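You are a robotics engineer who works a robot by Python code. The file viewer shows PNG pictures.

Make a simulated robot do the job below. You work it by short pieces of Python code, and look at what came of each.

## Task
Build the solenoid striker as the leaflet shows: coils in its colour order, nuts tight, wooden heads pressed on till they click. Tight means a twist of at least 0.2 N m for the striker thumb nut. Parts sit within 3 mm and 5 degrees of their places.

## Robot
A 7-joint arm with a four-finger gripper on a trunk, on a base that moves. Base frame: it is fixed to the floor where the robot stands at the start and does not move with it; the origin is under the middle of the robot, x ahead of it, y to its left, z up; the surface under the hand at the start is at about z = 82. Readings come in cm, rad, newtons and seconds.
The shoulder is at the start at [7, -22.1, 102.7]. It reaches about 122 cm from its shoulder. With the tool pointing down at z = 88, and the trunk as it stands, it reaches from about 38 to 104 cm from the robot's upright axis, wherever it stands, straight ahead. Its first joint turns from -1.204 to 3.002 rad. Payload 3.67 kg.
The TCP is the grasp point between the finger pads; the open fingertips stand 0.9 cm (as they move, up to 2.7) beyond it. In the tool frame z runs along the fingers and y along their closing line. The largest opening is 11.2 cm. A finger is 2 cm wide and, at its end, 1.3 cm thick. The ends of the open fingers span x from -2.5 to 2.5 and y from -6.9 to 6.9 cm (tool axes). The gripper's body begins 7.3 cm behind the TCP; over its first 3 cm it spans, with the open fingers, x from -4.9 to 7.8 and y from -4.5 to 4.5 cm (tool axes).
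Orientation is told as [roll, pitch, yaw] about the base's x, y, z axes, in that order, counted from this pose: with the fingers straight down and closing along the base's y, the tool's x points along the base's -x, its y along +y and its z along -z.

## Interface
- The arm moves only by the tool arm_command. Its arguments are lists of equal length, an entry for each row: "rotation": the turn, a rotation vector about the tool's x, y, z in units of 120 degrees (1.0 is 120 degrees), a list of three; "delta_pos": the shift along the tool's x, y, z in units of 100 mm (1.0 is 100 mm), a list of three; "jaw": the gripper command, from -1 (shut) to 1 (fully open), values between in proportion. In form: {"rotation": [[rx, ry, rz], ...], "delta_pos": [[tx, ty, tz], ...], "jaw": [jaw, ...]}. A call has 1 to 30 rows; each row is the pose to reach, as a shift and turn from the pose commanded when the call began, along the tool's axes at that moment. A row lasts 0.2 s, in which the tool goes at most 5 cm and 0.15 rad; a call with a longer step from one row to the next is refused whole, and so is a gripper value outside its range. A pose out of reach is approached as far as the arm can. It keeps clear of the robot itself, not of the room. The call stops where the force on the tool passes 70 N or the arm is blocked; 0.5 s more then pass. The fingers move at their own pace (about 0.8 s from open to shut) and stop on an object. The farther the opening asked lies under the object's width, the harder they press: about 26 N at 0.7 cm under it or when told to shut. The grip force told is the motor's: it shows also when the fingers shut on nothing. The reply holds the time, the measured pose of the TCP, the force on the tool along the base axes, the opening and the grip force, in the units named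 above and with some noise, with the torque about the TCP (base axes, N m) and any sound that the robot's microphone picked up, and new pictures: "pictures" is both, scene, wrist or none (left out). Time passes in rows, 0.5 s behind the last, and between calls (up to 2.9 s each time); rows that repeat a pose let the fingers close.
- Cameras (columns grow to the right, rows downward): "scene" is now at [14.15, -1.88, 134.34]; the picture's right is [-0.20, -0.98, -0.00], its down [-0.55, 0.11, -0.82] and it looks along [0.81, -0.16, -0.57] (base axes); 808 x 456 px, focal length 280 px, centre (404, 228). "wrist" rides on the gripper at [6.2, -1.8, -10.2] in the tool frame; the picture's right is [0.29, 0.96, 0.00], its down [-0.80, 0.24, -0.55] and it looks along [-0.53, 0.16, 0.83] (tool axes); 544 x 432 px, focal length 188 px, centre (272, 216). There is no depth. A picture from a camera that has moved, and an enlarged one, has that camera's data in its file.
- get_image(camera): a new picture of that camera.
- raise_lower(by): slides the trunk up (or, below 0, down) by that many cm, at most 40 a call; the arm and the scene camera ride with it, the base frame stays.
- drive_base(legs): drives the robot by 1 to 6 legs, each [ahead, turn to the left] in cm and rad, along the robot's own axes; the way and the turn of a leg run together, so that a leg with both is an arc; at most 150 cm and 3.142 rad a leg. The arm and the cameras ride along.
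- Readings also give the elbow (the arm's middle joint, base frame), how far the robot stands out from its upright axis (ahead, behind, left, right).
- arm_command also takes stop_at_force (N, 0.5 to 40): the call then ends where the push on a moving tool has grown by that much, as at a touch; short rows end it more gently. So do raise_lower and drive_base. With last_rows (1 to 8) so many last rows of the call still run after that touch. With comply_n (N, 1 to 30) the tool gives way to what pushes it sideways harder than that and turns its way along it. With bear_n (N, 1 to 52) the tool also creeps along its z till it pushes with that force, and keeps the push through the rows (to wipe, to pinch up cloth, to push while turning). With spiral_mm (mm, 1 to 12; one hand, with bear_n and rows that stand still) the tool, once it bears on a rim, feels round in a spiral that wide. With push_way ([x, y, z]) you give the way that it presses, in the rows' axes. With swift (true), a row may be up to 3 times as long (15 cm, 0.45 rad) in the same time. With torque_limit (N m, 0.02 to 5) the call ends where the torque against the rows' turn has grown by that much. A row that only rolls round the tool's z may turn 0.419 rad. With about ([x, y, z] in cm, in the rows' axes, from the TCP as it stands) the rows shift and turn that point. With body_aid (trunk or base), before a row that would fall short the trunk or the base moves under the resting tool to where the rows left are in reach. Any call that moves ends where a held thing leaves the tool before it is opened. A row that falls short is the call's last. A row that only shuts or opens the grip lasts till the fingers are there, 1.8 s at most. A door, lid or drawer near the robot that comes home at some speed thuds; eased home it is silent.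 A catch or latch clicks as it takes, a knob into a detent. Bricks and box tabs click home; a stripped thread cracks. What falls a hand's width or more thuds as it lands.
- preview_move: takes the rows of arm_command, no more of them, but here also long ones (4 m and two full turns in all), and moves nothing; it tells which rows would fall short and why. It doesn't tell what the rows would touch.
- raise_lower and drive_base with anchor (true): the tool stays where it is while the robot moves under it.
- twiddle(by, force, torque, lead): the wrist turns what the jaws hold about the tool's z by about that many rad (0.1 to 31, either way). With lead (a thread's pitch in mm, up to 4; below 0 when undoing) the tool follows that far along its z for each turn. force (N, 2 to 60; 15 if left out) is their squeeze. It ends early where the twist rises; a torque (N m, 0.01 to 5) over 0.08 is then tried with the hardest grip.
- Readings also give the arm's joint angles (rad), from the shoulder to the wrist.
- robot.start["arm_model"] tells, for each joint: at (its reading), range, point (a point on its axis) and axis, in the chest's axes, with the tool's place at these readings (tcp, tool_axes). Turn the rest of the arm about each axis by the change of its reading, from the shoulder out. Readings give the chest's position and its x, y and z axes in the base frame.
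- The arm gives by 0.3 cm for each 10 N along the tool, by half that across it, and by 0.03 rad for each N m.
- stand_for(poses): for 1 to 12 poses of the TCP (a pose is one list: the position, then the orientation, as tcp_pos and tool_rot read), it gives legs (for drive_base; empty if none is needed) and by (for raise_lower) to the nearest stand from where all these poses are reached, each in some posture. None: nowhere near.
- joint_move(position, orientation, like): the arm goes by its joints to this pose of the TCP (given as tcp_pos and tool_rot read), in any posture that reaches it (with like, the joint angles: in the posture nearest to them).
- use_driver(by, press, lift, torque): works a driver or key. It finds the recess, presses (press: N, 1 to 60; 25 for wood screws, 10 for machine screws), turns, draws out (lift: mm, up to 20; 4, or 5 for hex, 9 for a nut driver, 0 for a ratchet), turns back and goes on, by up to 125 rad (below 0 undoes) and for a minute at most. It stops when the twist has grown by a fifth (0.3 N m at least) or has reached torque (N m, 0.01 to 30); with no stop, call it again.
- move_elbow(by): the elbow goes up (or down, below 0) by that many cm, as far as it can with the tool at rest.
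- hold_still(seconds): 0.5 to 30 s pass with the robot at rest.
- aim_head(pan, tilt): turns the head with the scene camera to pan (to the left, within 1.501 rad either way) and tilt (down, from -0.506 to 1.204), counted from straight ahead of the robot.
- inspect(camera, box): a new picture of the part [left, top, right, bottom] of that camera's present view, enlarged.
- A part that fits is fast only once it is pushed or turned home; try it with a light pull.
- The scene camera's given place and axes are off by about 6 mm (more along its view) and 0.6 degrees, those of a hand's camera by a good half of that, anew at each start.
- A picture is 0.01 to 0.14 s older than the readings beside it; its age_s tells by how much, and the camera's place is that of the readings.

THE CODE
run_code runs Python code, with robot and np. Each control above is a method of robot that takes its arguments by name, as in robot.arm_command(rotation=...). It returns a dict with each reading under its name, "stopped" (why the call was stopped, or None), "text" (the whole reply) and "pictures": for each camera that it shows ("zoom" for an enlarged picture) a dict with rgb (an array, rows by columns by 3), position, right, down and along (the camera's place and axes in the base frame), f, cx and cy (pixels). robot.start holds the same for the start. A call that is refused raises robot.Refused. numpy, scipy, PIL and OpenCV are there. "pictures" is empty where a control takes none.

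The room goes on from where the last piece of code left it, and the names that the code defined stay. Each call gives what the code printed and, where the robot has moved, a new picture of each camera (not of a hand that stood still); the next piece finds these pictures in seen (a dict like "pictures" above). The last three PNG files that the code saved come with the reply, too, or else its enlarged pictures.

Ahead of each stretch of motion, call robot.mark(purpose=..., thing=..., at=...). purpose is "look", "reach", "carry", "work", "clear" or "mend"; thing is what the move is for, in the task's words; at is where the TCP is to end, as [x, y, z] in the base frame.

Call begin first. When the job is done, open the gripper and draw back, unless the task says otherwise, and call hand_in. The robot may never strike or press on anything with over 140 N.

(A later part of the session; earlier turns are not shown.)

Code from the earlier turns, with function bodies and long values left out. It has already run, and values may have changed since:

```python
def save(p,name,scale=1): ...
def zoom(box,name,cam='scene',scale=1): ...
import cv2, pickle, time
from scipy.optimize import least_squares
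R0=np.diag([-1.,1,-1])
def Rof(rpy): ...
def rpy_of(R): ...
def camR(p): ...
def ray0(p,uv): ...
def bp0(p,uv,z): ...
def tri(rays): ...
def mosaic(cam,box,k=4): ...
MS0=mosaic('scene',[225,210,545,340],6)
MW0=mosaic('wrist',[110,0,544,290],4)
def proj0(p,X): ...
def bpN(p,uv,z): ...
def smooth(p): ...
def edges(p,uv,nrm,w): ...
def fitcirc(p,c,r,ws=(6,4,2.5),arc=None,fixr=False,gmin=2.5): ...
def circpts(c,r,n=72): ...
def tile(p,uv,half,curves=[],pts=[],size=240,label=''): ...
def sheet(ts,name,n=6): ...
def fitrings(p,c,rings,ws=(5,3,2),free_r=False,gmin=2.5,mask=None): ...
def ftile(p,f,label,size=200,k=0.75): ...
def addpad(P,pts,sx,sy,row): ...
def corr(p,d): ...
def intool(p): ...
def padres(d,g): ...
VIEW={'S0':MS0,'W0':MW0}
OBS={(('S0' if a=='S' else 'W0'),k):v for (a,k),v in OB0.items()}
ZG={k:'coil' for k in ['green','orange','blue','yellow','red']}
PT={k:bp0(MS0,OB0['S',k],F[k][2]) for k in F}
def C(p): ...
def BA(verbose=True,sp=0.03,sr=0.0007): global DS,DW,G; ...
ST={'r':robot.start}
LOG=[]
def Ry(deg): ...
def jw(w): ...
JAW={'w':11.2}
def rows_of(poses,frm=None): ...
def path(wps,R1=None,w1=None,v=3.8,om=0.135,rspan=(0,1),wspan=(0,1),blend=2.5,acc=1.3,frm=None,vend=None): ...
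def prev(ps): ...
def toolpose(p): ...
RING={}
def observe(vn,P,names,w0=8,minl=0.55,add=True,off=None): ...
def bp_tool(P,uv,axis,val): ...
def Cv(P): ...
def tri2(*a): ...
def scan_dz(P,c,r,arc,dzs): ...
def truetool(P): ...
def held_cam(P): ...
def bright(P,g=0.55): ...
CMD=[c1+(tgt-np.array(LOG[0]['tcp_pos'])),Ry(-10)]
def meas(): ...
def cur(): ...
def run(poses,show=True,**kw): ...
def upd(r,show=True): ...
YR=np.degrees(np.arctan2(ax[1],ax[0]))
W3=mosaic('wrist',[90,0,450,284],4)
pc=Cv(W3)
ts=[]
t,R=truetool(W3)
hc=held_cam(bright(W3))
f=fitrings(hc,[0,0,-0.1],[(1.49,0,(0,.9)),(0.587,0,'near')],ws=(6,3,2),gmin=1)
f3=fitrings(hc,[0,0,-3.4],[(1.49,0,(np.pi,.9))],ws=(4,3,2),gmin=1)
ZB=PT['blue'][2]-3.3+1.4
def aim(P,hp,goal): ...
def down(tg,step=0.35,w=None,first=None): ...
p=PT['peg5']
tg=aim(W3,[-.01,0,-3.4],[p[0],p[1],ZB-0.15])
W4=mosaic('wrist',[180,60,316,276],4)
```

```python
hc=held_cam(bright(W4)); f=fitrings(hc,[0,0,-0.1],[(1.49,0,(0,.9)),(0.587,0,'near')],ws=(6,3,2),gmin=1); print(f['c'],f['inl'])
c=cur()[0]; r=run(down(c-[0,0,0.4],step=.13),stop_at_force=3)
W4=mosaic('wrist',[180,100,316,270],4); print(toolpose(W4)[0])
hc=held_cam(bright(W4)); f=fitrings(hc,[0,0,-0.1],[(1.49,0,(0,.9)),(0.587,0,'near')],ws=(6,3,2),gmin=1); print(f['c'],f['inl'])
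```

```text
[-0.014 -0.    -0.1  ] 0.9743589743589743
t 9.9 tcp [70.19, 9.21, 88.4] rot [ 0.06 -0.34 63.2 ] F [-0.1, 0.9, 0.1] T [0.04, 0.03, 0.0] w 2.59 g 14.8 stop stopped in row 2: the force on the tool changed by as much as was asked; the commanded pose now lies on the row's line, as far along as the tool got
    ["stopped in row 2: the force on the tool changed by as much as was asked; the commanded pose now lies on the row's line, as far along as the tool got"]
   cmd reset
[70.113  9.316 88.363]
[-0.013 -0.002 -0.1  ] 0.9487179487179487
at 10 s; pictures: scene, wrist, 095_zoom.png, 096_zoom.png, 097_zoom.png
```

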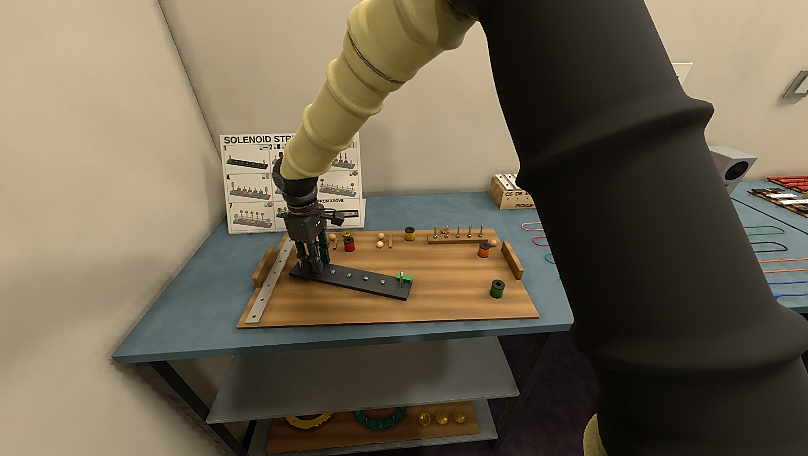

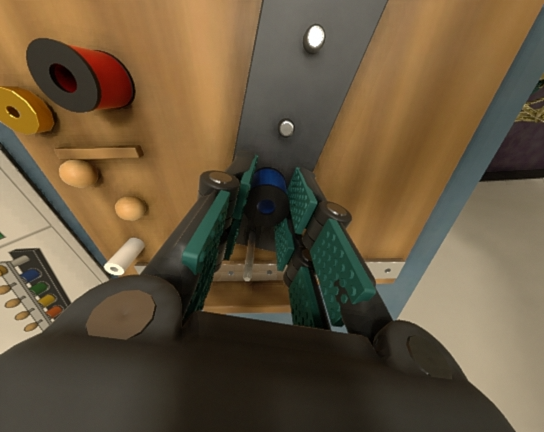

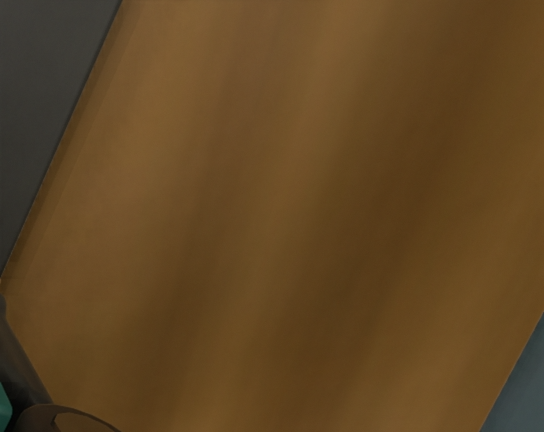

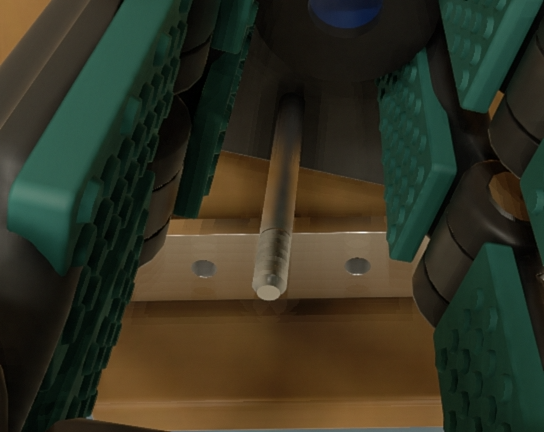

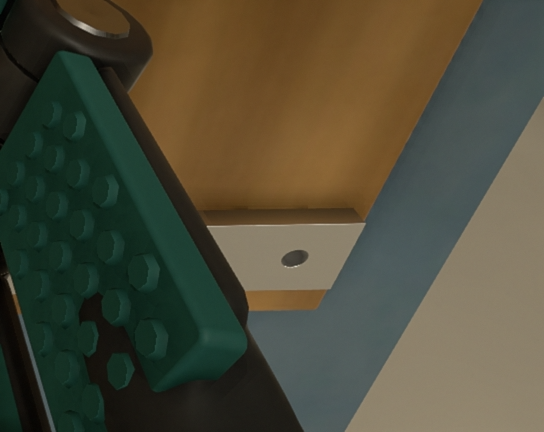

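```python
ZB=84.97
CMD[0]=np.array([c[0],c[1],88.42]); CMD[1]=Ry(YR)
def run(poses,show=True,**kw):
    kw.setdefault('pictures','none'); assert len(poses)<=30,len(poses)
    c0=cur(); r=robot.arm_command(**rows_of(poses),**kw); upd(r,show)
    if any(k in kw for k in ('bear_n','comply_n')): CMD[:]=meas(); print('   cmd reset')
    elif r['stopped']:
        m=meas()[0]; Pp=[c0[0]]+[np.array(q[0],float) for q in poses]; best=None
        for i in range(len(poses)):
            d=Pp[i+1]-Pp[i]; u=np.clip((m-Pp[i])@d/max(d@d,1e-9),0,1); q=Pp[i]+u*d; e=np.linalg.norm(q-m)
            if best is None or e<best[0]: best=(e,q,poses[i][1])
        CMD[:]=[best[1],best[2]]; print('   cmd now',CMD[0])
    else: CMD[:]=[np.array(poses[-1][0],float),poses[-1][1]]
    JAW['w']=poses[-1][2]; return r
def upd(r,show=True):
    ST['r']=r; LOG.append({k:v for k,v in r.items() if k!='pictures'})
    if show:
        print('t',r['clock'],'tcp',r['tcp_pos'],'rot',np.degrees(r['tool_rot']).round(2),'F',r['ft_force'],'T',r['torque'],'w',r['width'],'g',r['gripper_force'])
        known=('clock','tcp_pos','tool_rot','ft_force','torque:','width','gripper_force','joint angles','elbow','trunk travel','robot x','stands out','chest','head pan','joints allow')
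        ex=[l for l in r['text'].split('\n') if not l.startswith(known)]
        if ex: print('   ',ex)
    return r
def letgo(thing,w,zup):
    c,R=cur(); robot.mark(purpose='clear',thing=thing,at=[c[0],c[1],zup]); return run([(c,R,w)],show=False)
def reach(thing,g,yaw,wopen,wshut,zt,zpre=None,**kw):
    c,R=cur(); g=np.array(g,float); robot.mark(purpose='reach',thing=thing,at=g.tolist())
    ps=path([[c[0],c[1],zt],[g[0],g[1],zpre or zt],g],Ry(yaw),wopen,**{'rspan':(.15,.8),'wspan':(.2,.7),**kw})
    if wshut is not None: ps+=[(g,Ry(yaw),wshut)]
    return run(ps)
def carry(thing,g,yaw,zt,zend,zpre=None,**kw):
    c,R=cur(); g=np.array(g,float); robot.mark(purpose='carry',thing=thing,at=[g[0],g[1],zend])
    return run(path([[c[0],c[1],zt],[g[0],g[1],zpre or zt],g],Ry(yaw),**{'rspan':(.15,.8),**kw}))
def incoil(P):
    hc=held_cam(bright(P)); f=fitrings(hc,[0,0,-0.1],[(1.49,0,(0,.9)),(0.587,0,'near')],ws=(8,4,3,2),gmin=1)
    f3=fitrings(hc,f['c']-[0,0,3.3],[(1.49,0,(np.pi,.9))],ws=(4,3,2),gmin=1); print('in hand',f['c'],round(f['inl'],2),f3['c'],round(f3['inl'],2)); return f['c'],f3['c']
letgo('blue coil',4.8,94.5)
g=PT['green']; r=reach('green coil',[g[0],g[1],87.15],YR,5.0,2.0,95.0)
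W=mosaic('wrist',[200,150,336,258],4); save(W,'w.png'); incoil(W); print(toolpose(W)[0],CMD[0])
zoom([285,235,365,290],'s.png')
```

```text
t 15.4 tcp [55.16, -32.6, 87.22] rot [ 0.23 -0.23 63.31] F [-0.1, 0.7, 2.3] T [-0.01, -0.01, -0.02] w 2.66 g 20.0
in hand [-0.115 -0.027 -0.1  ] 0.67 [-0.058 -0.03  -3.4  ] 0.93
[ 54.999 -32.588  87.284] [ 55.009 -32.401  87.15 ]
at 15 s; pictures: scene, wrist, w.png, s.png
```

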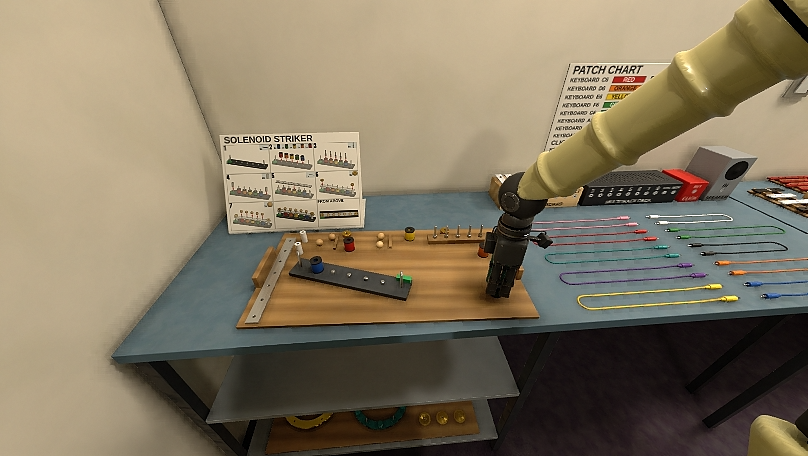

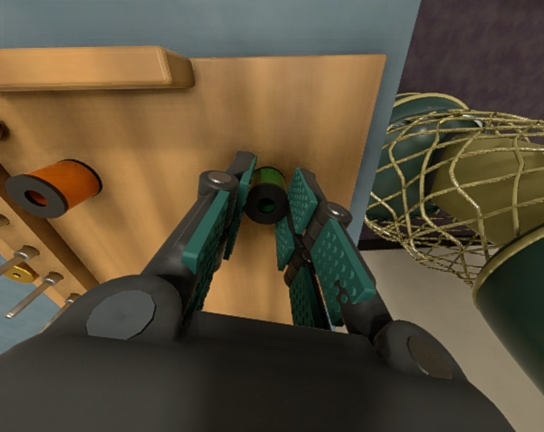

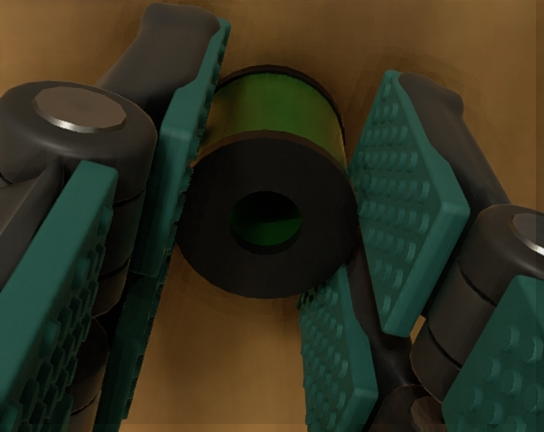

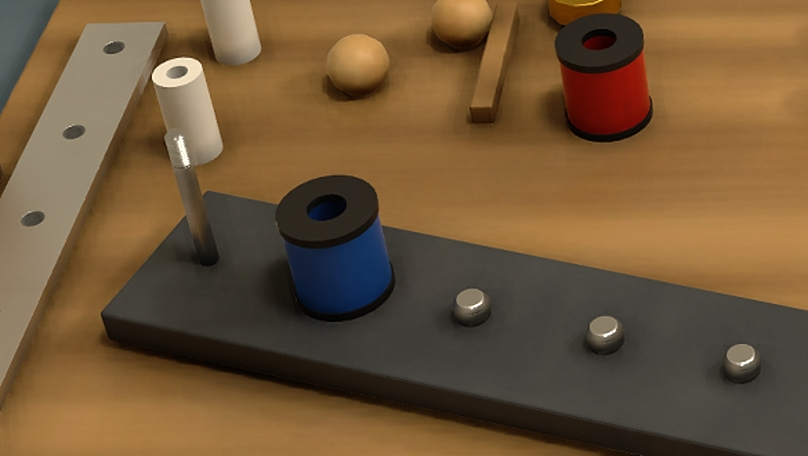

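```python
def incoil(P,zh):
    hc=held_cam(bright(P)); f=fitrings(hc,[0,0,zh],[(1.49,0,(0,.9)),(0.587,0,'near')],ws=(8,4,3,2),gmin=1)
    f3=fitrings(hc,f['c']-[0,0,3.3],[(1.49,0,(np.pi,.9))],ws=(4,3,2),gmin=1); print('in hand',f['c'],round(f['inl'],2),f3['c'],round(f3['inl'],2)); return f['c'],f3['c']
ZH=87.06-toolpose(W)[0][2]; incoil(W,ZH)
p=PT['peg4']; r=carry('green coil',[p[0],p[1],90.2],YR,95.3,88.5)
W5=mosaic('wrist',[0,0,400,284],4); save(W5,'w.png'); print(toolpose(W5)[0],CMD[0])
for i in range(1,6): RING[f'peg{i}']=[(0.41,0,'all')]
_=observe('W5',W5,['peg1','peg2','peg3','red','nut1','sp1','sp2','h1','h4','h5','postB'],w0=6,minl=.6)
top,bot=incoil(W5,ZH)
```

```text
in hand [-0.054 -0.011 -0.224] 0.97 [-0.02  -0.018 -3.524] 0.93
t 19.3 tcp [68.28, 5.26, 90.06] rot [ 0.23 -0.23 63.31] F [1.3, -0.7, -1.1] T [0.04, -0.01, 0.01] w 2.66 g 19.8
[68.234  5.225 90.106] [68.225  5.382 90.2  ]
peg2 d [ 0.011 -0.062] inl 0.80 
peg3 d [-0.045  0.019] inl 0.76 
red d [-0.128 -0.09 ] inl 0.84 
nut1 d [-0.102 -0.077] inl 0.82 
sp1 d [-0.035 -0.033] inl 0.20 REJECT
h1 fail
in hand [-0.057 -0.014 -0.224] 0.97 [-0.025 -0.025 -3.524] 0.93
at 19 s; pictures: scene, wrist, w.png, fit.png
```

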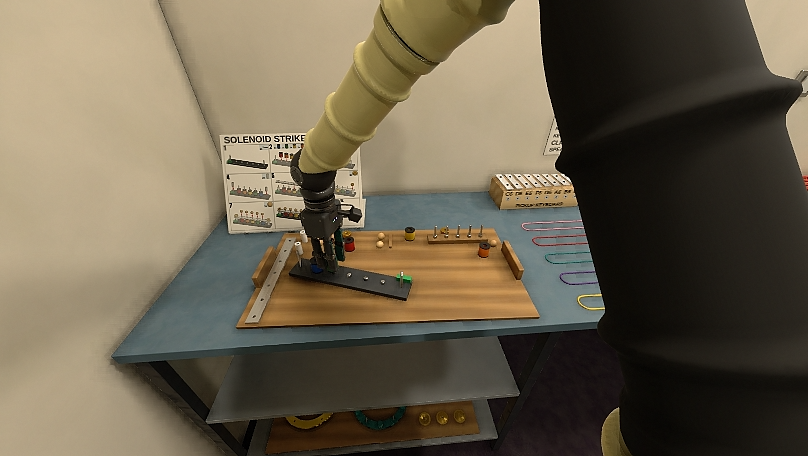

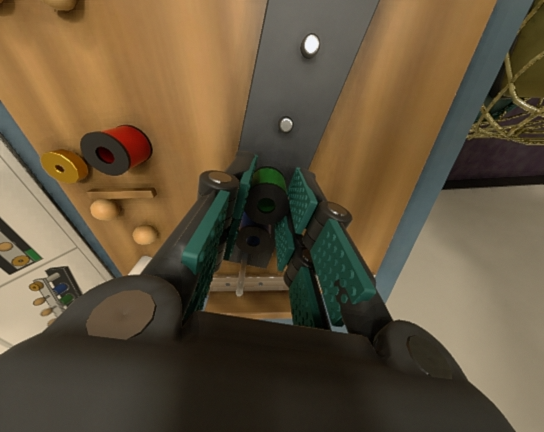

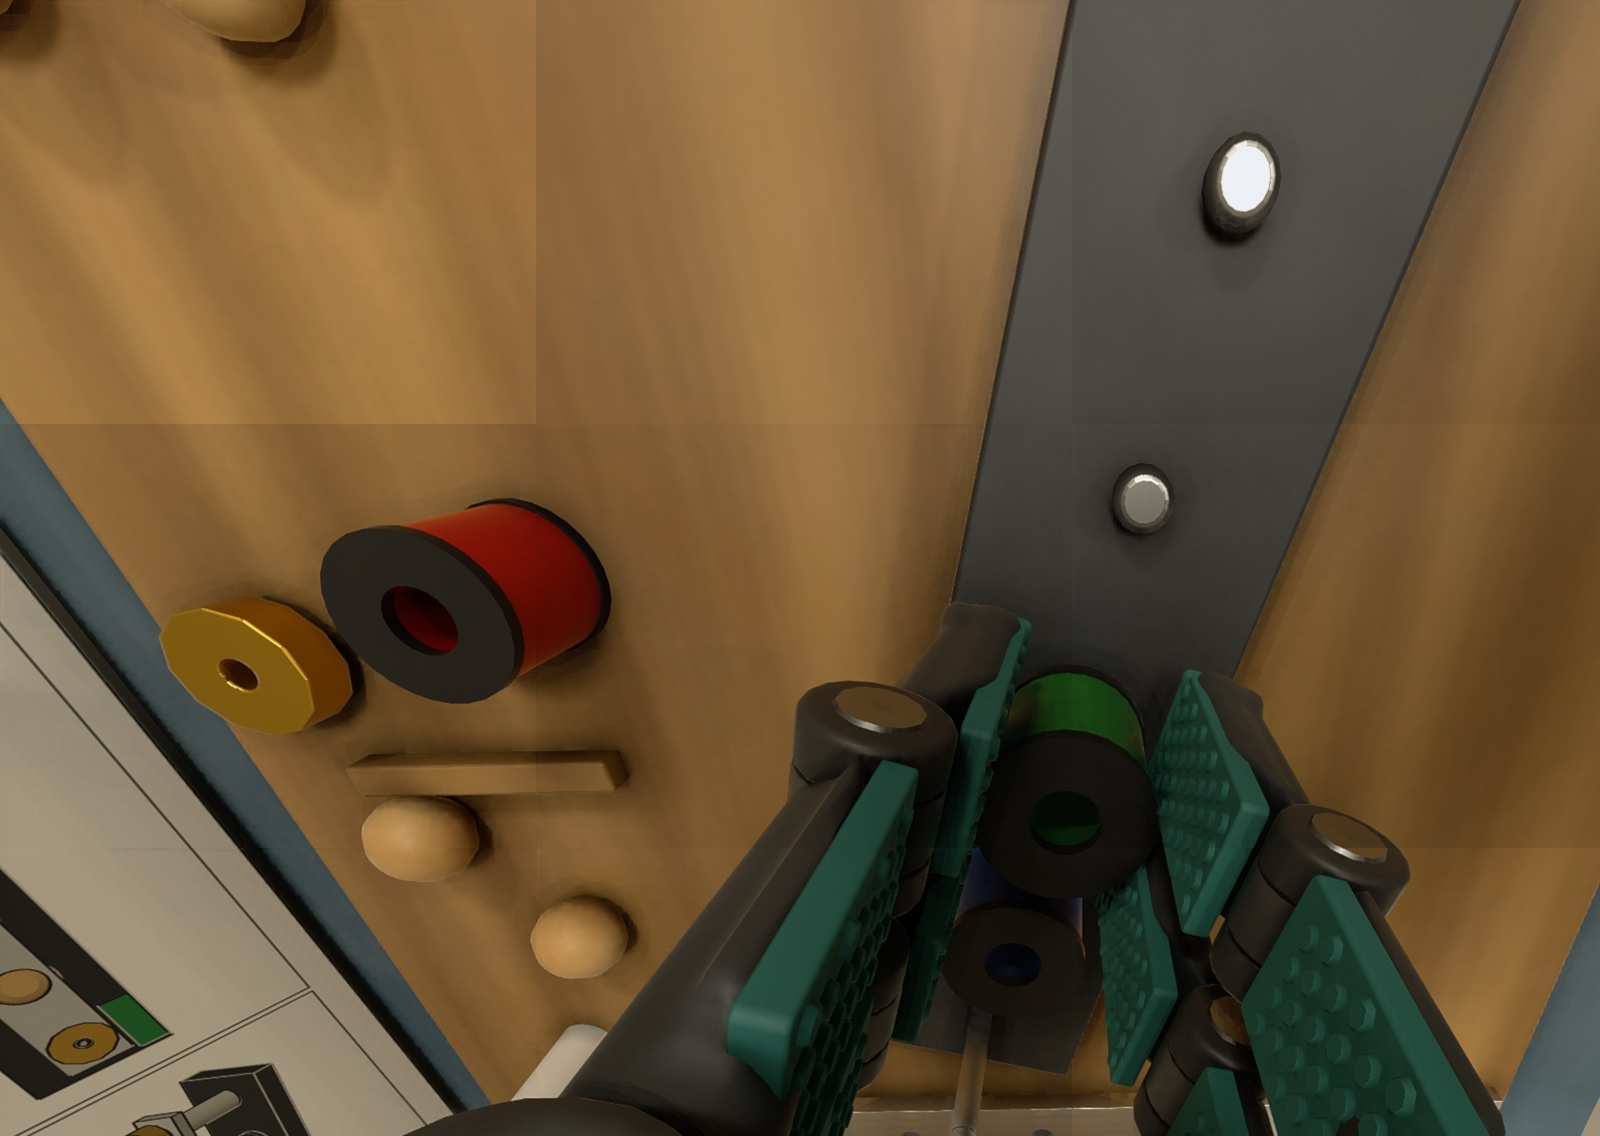

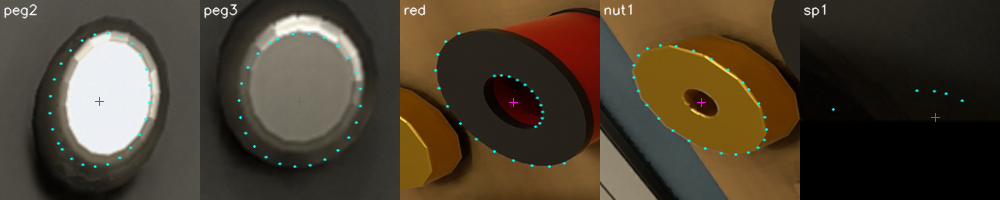

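```python
def fitflat(pc,c,dz=0.0,tol=7,rexp=.33):
    c=np.array(c)+[0,0,dz]; uv=proj0(pc,c)[0]; im=cv2.GaussianBlur(pc['rgb'],(0,0),1.0); m=np.zeros((im.shape[0]+2,im.shape[1]+2),np.uint8)
    cv2.floodFill(im,m,(int(uv[0]),int(uv[1])),0,(tol,)*3,(tol,)*3,4|cv2.FLOODFILL_MASK_ONLY|cv2.FLOODFILL_FIXED_RANGE|(1<<8))
    m=cv2.morphologyEx(m[1:-1,1:-1].copy(),cv2.MORPH_OPEN,np.ones((5,5),np.uint8)); cs,_=cv2.findContours(m,cv2.RETR_EXTERNAL,cv2.CHAIN_APPROX_NONE); e=max(cs,key=len)[:,0,:]+.5
    X=bpN(pc,e,c[2])[:,:2]; s=least_squares(lambda q:np.linalg.norm(X-q[:2],axis=1)-q[2],np.r_[np.median(X,0),rexp],loss='cauchy',f_scale=.01)
    cc=np.r_[s.x[:2],c[2]-dz]; return dict(c=cc,r=s.x[2],uv=proj0(pc,cc)[0],inl=float((np.abs(s.fun)<.02).mean()),model=e[::3])
def obspegs(vn,P,names):
    pc=C(P); ts=[]; VIEW[vn]=P
    for k in names:
        f=fitflat(pc,PT[k],0.04); print(k,(f['c']-PT[k])[:2],round(f['r'],3),round(f['inl'],2)); ts.append(ftile(pc,f,k,k=1))
        if f['inl']>.6 and .25<f['r']<.42: OBS[vn,k]=f['uv']
        else: OBS.pop((vn,k),None); print('REJECT')
    return ts
ts=obspegs('W5',W5,['peg2','peg3'])+obspegs('W3',W3,['peg3','peg4']); sheet(ts,'fit.png',4)
BA(sp=0.08,sr=0.002)
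p=PT['peg4']; tg=aim(W5,bot,[p[0],p[1],ZB-0.2])
assert np.linalg.norm((tg-cur()[0])[:2])<.35
r=run(down(tg),stop_at_force=3)
Wn=robot.get_image(camera='wrist')['pictures']['wrist']; print('coil bottom z',toolpose(Wn)[0][2]+bot[2])
```

```text
peg2 [-0.053 -0.064] 0.316 0.95
peg3 [-0.066 -0.096] 0.321 0.62
peg3 [-0.059  0.028] 0.315 0.95
peg4 [-0.081 -0.014] 0.323 0.45
REJECT
DW [0.388 0.121 0.263] [0.079 0.255 0.071] sd [0.019 0.168 0.251] [0.079 0.081 0.042]
cam in tool [  5.936  -1.458 -10.067]
DS [-0.017 -0.712 -0.109] [-0.596 -0.013 -0.131] sd [0.127 0.261 0.241]
G [ 1.5    0.419  5.608  5.701 -0.308 -4.07   0.234] pad rms 0.7378675562348007
S0 23 rms 0.09 worst red [0.073 0.227] 
W0 17 rms 0.16 worst postB [0.474 0.612] [ 0.039  0.022 -0.022 -0.013  0.059 -0.06 ]
W1 10 rms 0.13 worst nut1 [-0.071  0.357] [-0.067 -0.069 -0.003  0.069 -0.081 -0.035]
W2 2 rms 0.05 worst red [-0.008 -0.075] [ 0.024 -0.038 -0.011  0.01   0.023 -0.027]
W3 6 rms 0.16 worst postB [-0.128 -0.459] [-0.034 -0.052  0.008 -0.006 -0.071 -0.016]
W5 4 rms 0.24 worst peg3 [-0.048  0.445] [-0.053  0.082  0.003 -0.01   0.031  0.039]
now [68.291  5.272 86.627] shift [-0.095  0.086 -1.857]
t 20.8 tcp [68.3, 5.36, 89.03] rot [ 0.34 -0.23 63.31] F [-0.9, 1.1, 0.0] T [0.08, 0.0, 0.01] w 2.66 g 19.5
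    ["stopped in row 5: the force on the tool changed by as much as was asked; the commanded pose now lies on the row's line, as far along as the tool got"]
   cmd now [68.13   5.469 89.03 ]
coil bottom z 85.64301754623499
at 21 s; pictures: scene, wrist, fit.png
```

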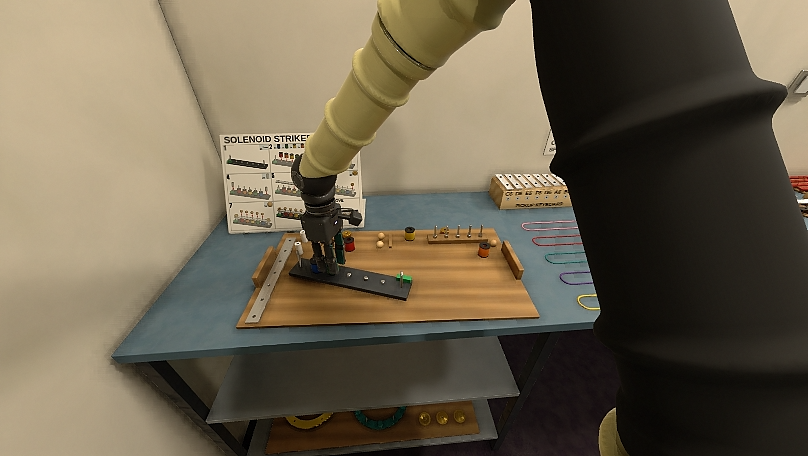

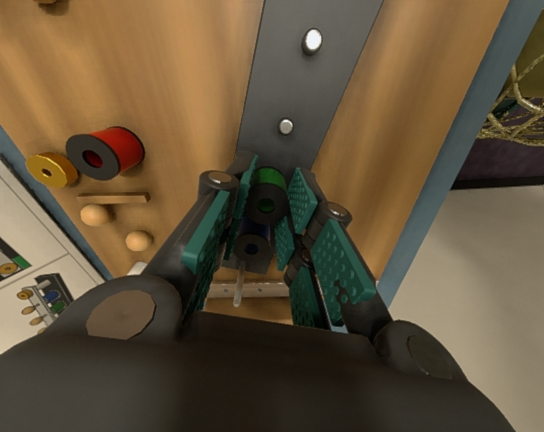

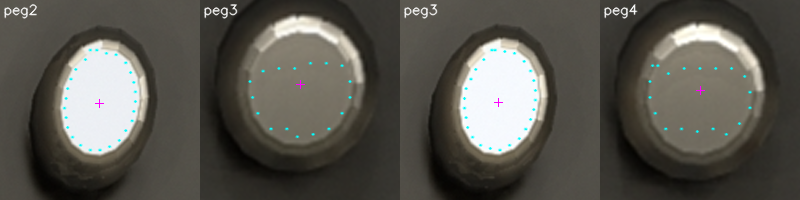

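```python
def fitpeg(pc,c):
    f=fitflat(pc,c,0.04,tol=9); c=f['c'] if np.linalg.norm(f['c']-c)<.25 else c
    g=fitrings(pc,c+[0,0,.04],[(0.338,0,'all')],ws=(2.5,2,1.5),gmin=.8,free_r=True); g['c']=g['c']-[0,0,.04]; g['uv']=proj0(pc,g['c'])[0]; g['r']=g['rs'][0]; return g
def obspegs(vn,P,names):
    pc=C(P); ts=[]; VIEW[vn]=P
    for k in names:
        f=fitpeg(pc,PT[k]); print(k,(f['c']-PT[k])[:2],round(f['r'],3),round(f['inl'],2)); ts.append(ftile(pc,f,k,k=1))
        if f['inl']>.6 and .25<f['r']<.42: OBS[vn,k]=f['uv']
        else: OBS.pop((vn,k),None); print('REJECT')
    return ts
W6=mosaic('wrist',[0,0,330,320],4); print(toolpose(W6)[0],np.degrees(rpy_of(toolpose(W6)[1])))
_=observe('W6',W6,['red','nut1'],w0=8)
ts=obspegs('W5',W5,['peg2','peg3'])+obspegs('W3',W3,['peg3','peg4'])+obspegs('W6',W6,['peg2','peg3']); sheet(ts,'fit.png',6)
BA(sp=0.08,sr=0.002); top,bot=incoil(W6,ZH)
p=PT['peg4']; tg=aim(W6,bot,[p[0],p[1],ZB-0.2]); print(p,np.degrees(rpy_of(truetool(W6)[1])))
hc=Cv(bright(W6)); f=fitrings(hc,np.r_[PT['peg5'][:2],ZB+3.3],[(1.49,0,(0,1.2)),(0.587,0,'near')],ws=(6,4,3,2),gmin=1); print('blue',f['c'],f['inl'],PT['peg5'])
save(W6,'w.png')
```

```text
[68.202  5.31  89.167] [ 0.37  -0.135 63.349]
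red d [-0.063 -0.027] inl 0.82 
nut1 d [-0.07 -0.02] inl 0.84 
peg2 [-0.042 -0.051] 0.344 1.0
peg3 [-0.047 -0.054] 0.337 1.0
peg3 [-0.045  0.044] 0.346 1.0
peg4 [-0.045  0.046] 0.339 1.0
peg2 [-0.011 -0.009] 0.346 0.96
peg3 [-0.014 -0.009] 0.338 1.0
DW [0.389 0.121 0.264] [0.081 0.248 0.07 ] sd [0.018 0.168 0.251] [0.077 0.079 0.042]
cam in tool [  5.936  -1.457 -10.067]
DS [-0.03  -0.711 -0.107] [-0.6   -0.001 -0.128] sd [0.12  0.26  0.236]
G [ 1.5    0.419  5.608  5.701 -0.307 -4.07   0.234] pad rms 0.7416372710625391
S0 23 rms 0.09 worst red [0.191 0.264] 
W0 17 rms 0.16 worst postB [0.497 0.607] [ 0.041  0.017 -0.02  -0.012  0.059 -0.052]
W1 10 rms 0.13 worst nut1 [-0.074  0.35 ] [-0.07  -0.072  0.001  0.075 -0.077 -0.027]
W2 2 rms 0.07 worst red [-0.008 -0.12 ] [ 0.02  -0.046 -0.01   0.007  0.02  -0.03 ]
W3 7 rms 0.15 worst postB [-0.143 -0.48 ] [-0.034 -0.053  0.014 -0.002 -0.071 -0.004]
W5 4 rms 0.17 worst red [-0.315  0.226] [-0.046  0.065  0.007 -0.014  0.029  0.014]
W6 4 rms 0.08 worst red [-0.039  0.195] [-0.011  0.027 -0.017 -0.001 -0.007 -0.012]
in hand [-0.052 -0.013 -0.224] 0.95 [-0.025 -0.02  -3.524] 1.0
now [68.208  5.307 85.672] shift [-0.012  0.048 -0.902]
[68.196  5.356 85.851] [ 0.358 -0.14  63.356]
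blue [70.228  9.396 88.27 ] 0.9545454545454546 [70.159  9.265 85.851]
at 21 s; pictures: fit.png, w.png
```

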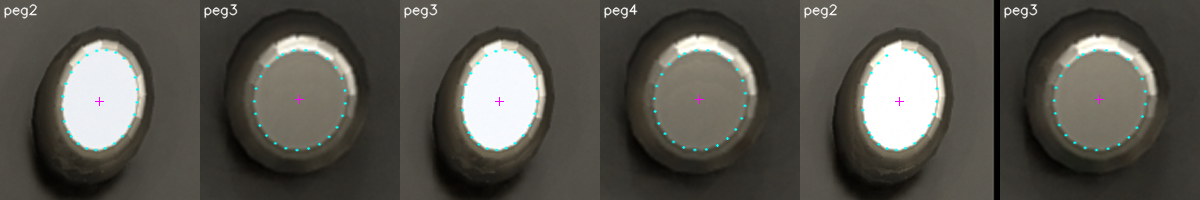

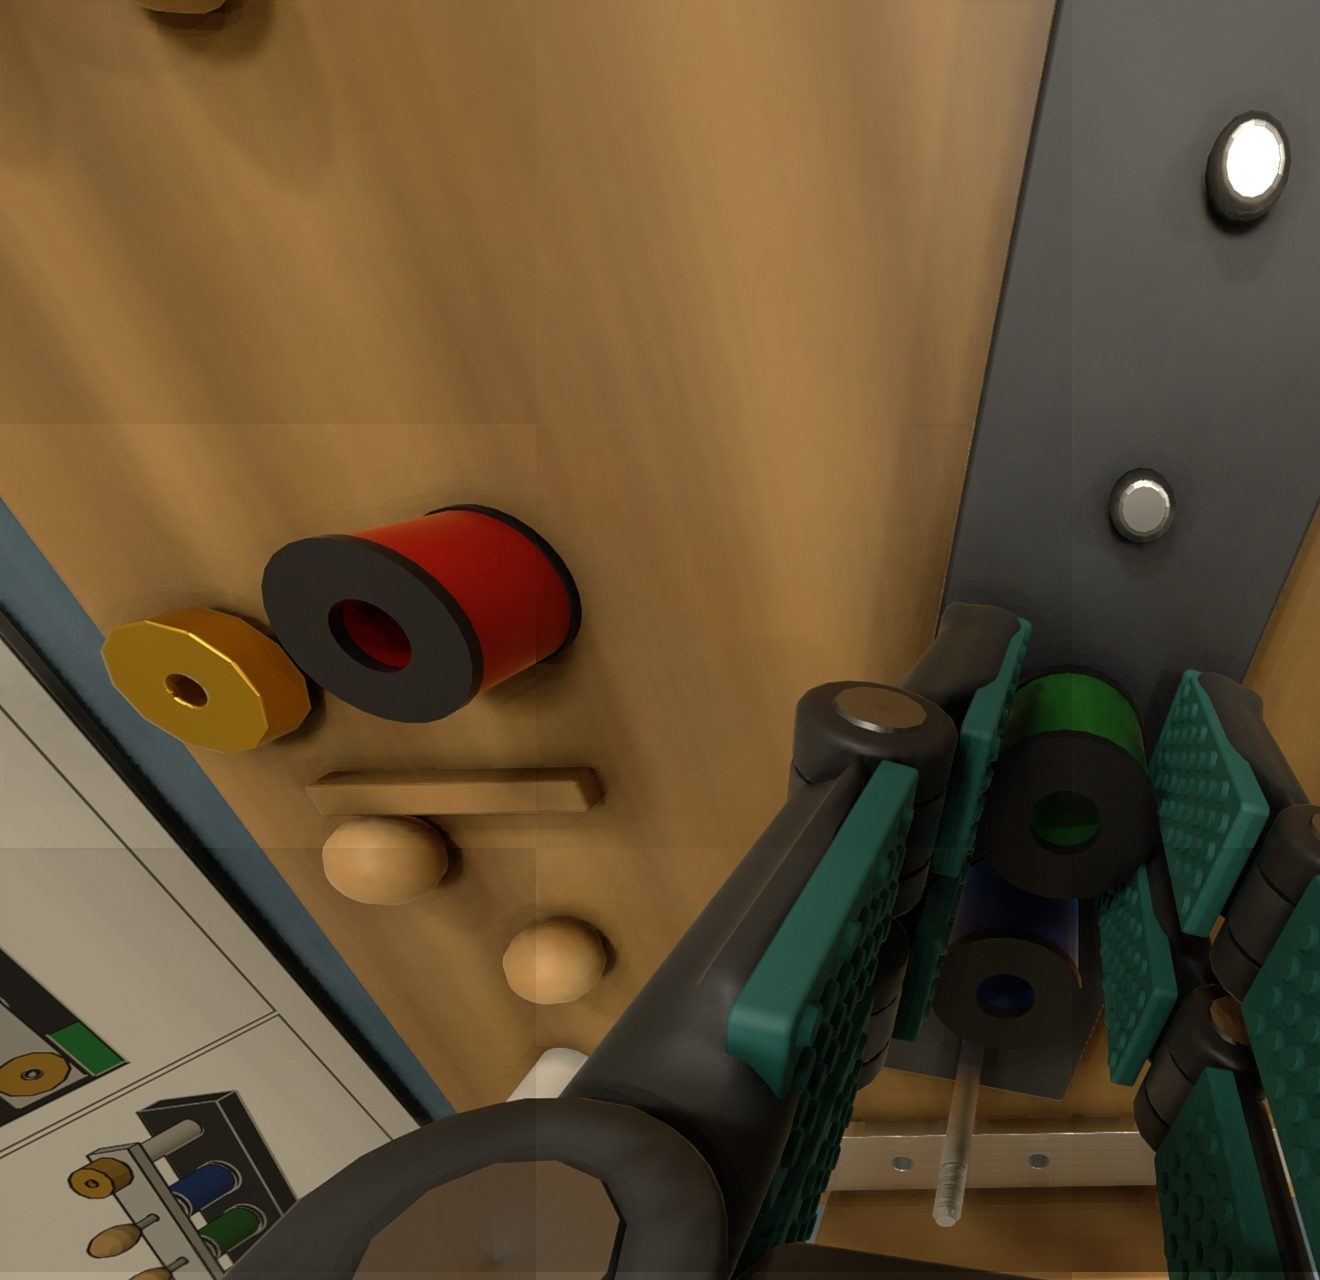

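```python
c=cur()[0]; tg=c+[-0.03,0.07,-0.9]
r=run(down(tg,step=.2),stop_at_force=6)
Wn=robot.get_image(camera='wrist')['pictures']['wrist']; print(toolpose(Wn)[0],'coil bottom z',toolpose(Wn)[0][2]+bot[2])
zoom([295,240,355,290],'s.png')
```

```text
t 22.5 tcp [68.13, 5.64, 88.63] rot [ 0.23 -0.23 63.31] F [-0.3, 1.2, 1.3] T [0.02, -0.03, 0.03] w 2.66 g 19.9
    ["stopped in row 5: the force on the tool changed by as much as was asked; the commanded pose now lies on the row's line, as far along as the tool got"]
   cmd now [68.1    5.539 88.63 ]
[68.259  5.395 88.585] coil bottom z 85.06163275034105
at 23 s; pictures: scene, wrist, s.png
```

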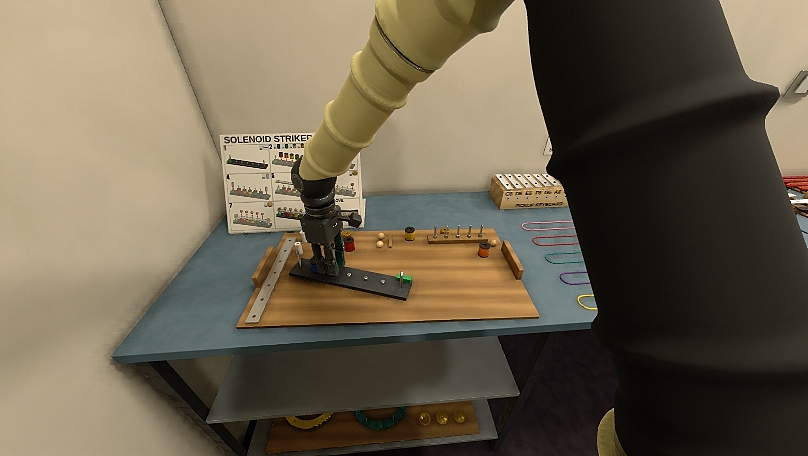

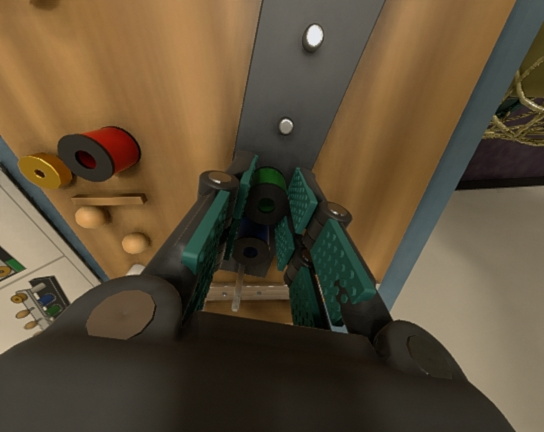

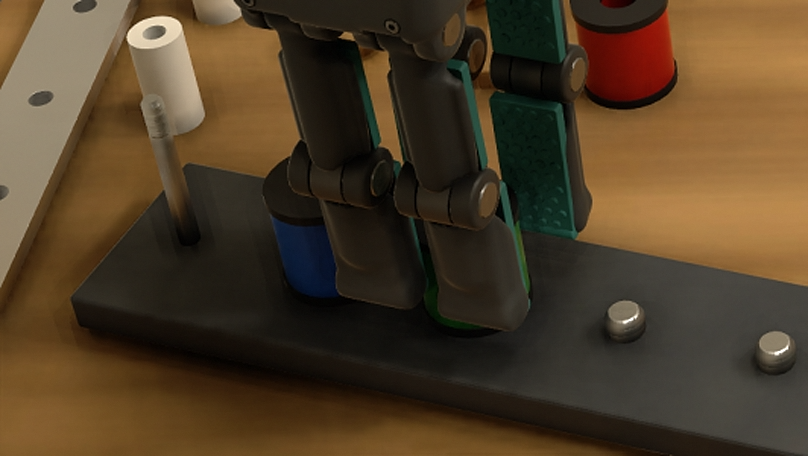

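```python
def wnow(): return robot.get_image(camera='wrist')['pictures']['wrist']
letgo('green coil',4.8,93)
g=PT['yellow']; r=reach('yellow coil',[g[0],g[1],87.05],YR,5.0,2.0,93.2)
assert 2.4<r['width']<2.9
ZH=87.06-toolpose(wnow())[0][2]; print(ZH)
p=PT['peg3']; r=carry('yellow coil',[p[0],p[1]+.1,90.2],YR,93.5,88.5)
W7=mosaic('wrist',[0,0,400,284],4); print(toolpose(W7)[0],CMD[0])
_=observe('W7',W7,['red','nut1'],w0=8)
ts=obspegs('W7',W7,['peg1','peg2']); sheet(ts,'fit.png',6)
BA(False,sp=0.08,sr=0.002); top,bot=incoil(W7,ZH)
p=PT['peg3']; tg=aim(W7,bot,[p[0],p[1],ZB-0.2])
hc=Cv(bright(W7))
for k in ['peg4','peg5']:
    f=fitrings(hc,np.r_[PT[k][:2],ZB+3.3],[(1.49,0,(0,1.2)),(0.587,0,'near')],ws=(6,4,3,2),gmin=1); print(k,f['c'],f['inl'],PT[k])
Sx=mosaic('scene',[285,235,419,311],6); save(Sx,'s.png',1.5)
f=fitrings(C(Sx),np.r_[PT['peg5'][:2],ZB+3.3],[(1.49,0,(0,1.2)),(0.587,0,'near')],ws=(4,3,2),gmin=1); print('scene blue',f['c'],f['inl'])
```

```text
t 26.5 tcp [80.09, -16.89, 86.94] rot [ 0.   -0.17 63.31] F [0.1, 0.6, 1.6] T [-0.02, 0.01, -0.01] w 2.69 g 16.7
-0.03218261764551755
t 29.2 tcp [66.52, 1.72, 90.24] rot [ 0.06 -0.17 63.31] F [0.1, 0.0, -0.6] T [0.01, -0.01, -0.02] w 2.69 g 22.5
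[66.303  1.624 90.371] [66.23   1.553 90.2  ]
red d [-0.093  0.067] inl 0.98 
nut1 d [-0.093  0.068] inl 0.88 
peg1 [-0.048  0.08 ] 0.345 1.0
peg2 [-0.067  0.066] 0.337 1.0
in hand [-0.038 -0.036 -0.032] 0.97 [ 0.007 -0.031 -3.332] 1.0
now [66.386  1.57  87.06 ] shift [-0.169 -0.105 -2.29 ]
peg4 [68.172  5.539 88.27 ] 1.0 [68.184  5.369 85.836]
peg5 [70.223  9.433 88.27 ] 1.0 [70.148  9.28  85.836]
scene blue [70.353  9.259 88.27 ] 1.0
at 29 s; pictures: scene, wrist, fit.png, s.png
```

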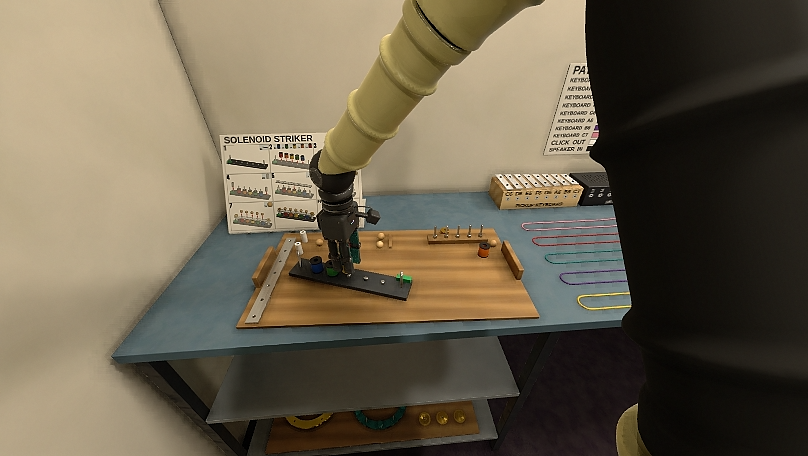

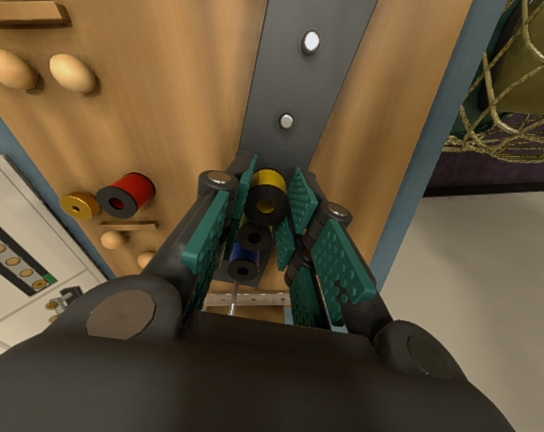

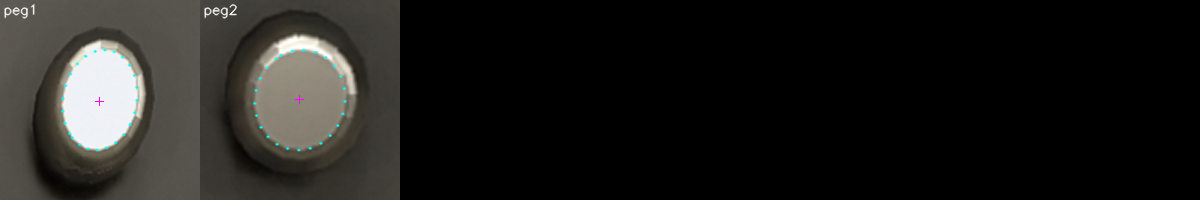

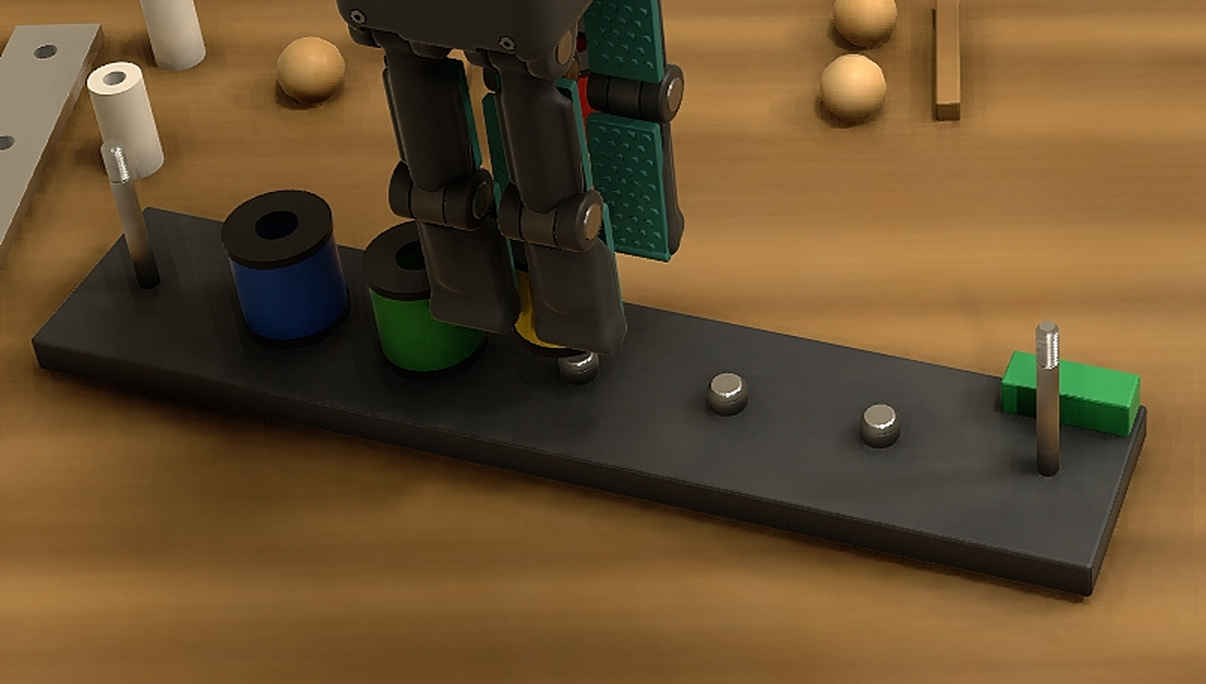

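```python
r=run(down(tg+[0,0.02,0],step=.35),stop_at_force=6)
t=toolpose(wnow())[0]; print(t,'coil bottom z',t[2]+bot[2])
```

```text
t 31.2 tcp [66.15, 1.46, 88.38] rot [ 0.   -0.17 63.31] F [-0.3, 0.4, 2.0] T [0.01, 0.0, 0.0] w 2.69 g 23.0
    ["stopped in row 7: the force on the tool changed by as much as was asked; the commanded pose now lies on the row's line, as far along as the tool got"]
   cmd now [66.062  1.468 88.38 ]
[66.116  1.508 88.431] coil bottom z 85.09835090066312
at 31 s; pictures: scene, wrist
```

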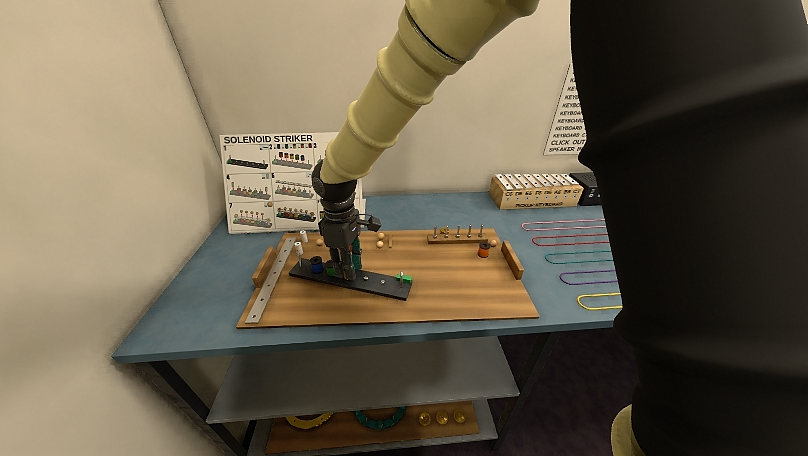

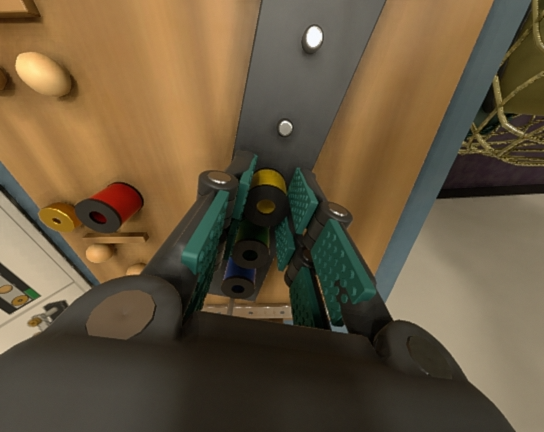

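```python
ZB=85.08
print('ball5',bp0(Cv(MS0),(1609,202),84.7),'handle',tri2((MS0,(1672,187)),(MW0,(85,522))),tri2((MS0,(1765,361)),(MW0,(110,92))),'rack',bp0(Cv(MS0),(1578,176),85.2))
b5=bp0(Cv(MS0),(1609,202),84.7); g=PT['orange']; u=np.array([np.sin(np.radians(YR)),-np.cos(np.radians(YR)),0]); print((b5-g)@u); assert (b5-g)@u>4.9
letgo('yellow coil',4.8,93.5)
r=reach('orange coil',[g[0],g[1],87.15],YR,4.6,2.0,94.2)
assert 2.4<r['width']<2.9
ZH=87.06-toolpose(wnow())[0][2]; print(ZH)
p=PT['peg2']; r=carry('orange coil',[p[0]-.05,p[1]+.05,90.2],YR,95.3,88.5)
W8=mosaic('wrist',[0,0,400,300],4); print(toolpose(W8)[0],CMD[0]); save(W8,'w.png')
_=observe('W8',W8,['red','nut1'],w0=8)
ts=obspegs('W8',W8,['peg1']); sheet(ts,'fit.png',6)
BA(False,sp=0.08,sr=0.002); top,bot=incoil(W8,ZH)
p=PT['peg2']; tg=aim(W8,bot,[p[0],p[1],ZB-0.3])
```

```text
ball5 [ 71.982 -39.839  84.7  ] handle (array([ 69.652, -41.355,  87.148]), array([0.015, 0.015])) (array([ 58.224, -39.572,  87.137]), array([0.043, 0.043])) rack [ 73.606 -38.901  85.2  ]
4.6385996256730175
Traceback (most recent call last):
  File "code31", line 4, in <module>
    b5=bp0(Cv(MS0),(1609,202),84.7); g=PT['orange']; u=np.array([np.sin(np.radians(YR)),-np.cos(np.radians(YR)),0]); print((b5-g)@u); assert (b5-g)@u>4.9
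                                                                                                                                             ^^^^^^^^^^^^
AssertionError
at 31 s; pictures: none, as the robot has not moved
```

```python
letgo('yellow coil',4.8,93.5)
g=PT['orange']; r=reach('orange coil',[g[0],g[1]+.1,87.3],45,4.4,2.0,94.2)
assert 2.4<r['width']<2.9
ZH=87.06-toolpose(wnow())[0][2]; print(ZH)
p=PT['peg2']; r=carry('orange coil',[p[0]-.05,p[1]+.05,90.4],YR,95.5,88.7)
W8=mosaic('wrist',[0,0,400,300],4); print(toolpose(W8)[0],CMD[0]); save(W8,'w.png')
_=observe('W8',W8,['red','nut1'],w0=8)
ts=obspegs('W8',W8,['peg1']); sheet(ts,'fit.png',6)
BA(False,sp=0.08,sr=0.002); top,bot=incoil(W8,ZH)
p=PT['peg2']; tg=aim(W8,bot,[p[0],p[1],ZB-0.3])
```

```text
t 36.2 tcp [69.06, -35.45, 87.26] rot [ 0.11 -0.23 44.92] F [1.0, 0.2, -0.8] T [-0.01, 0.0, -0.01] w 2.63 g 20.4
-0.2337065056828891
t 39.6 tcp [64.18, -2.41, 90.35] rot [-0.23  0.11 63.2 ] F [0.0, 0.6, -1.0] T [0.02, -0.02, 0.02] w 2.63 g 20.4
[64.086 -2.44  90.429] [64.203 -2.392 90.4  ]
red d [-0.033  0.013] inl 0.98 
nut1 d [-0.044  0.005] inl 0.94 
peg1 [0.003 0.006] 0.337 1.0
in hand [-0.005 -0.017 -0.234] 0.95 [ 0.009 -0.022 -3.534] 0.93
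now [64.118 -2.466 86.912] shift [ 0.135  0.025 -2.132]
at 40 s; pictures: scene, wrist, w.png, fit.png
```

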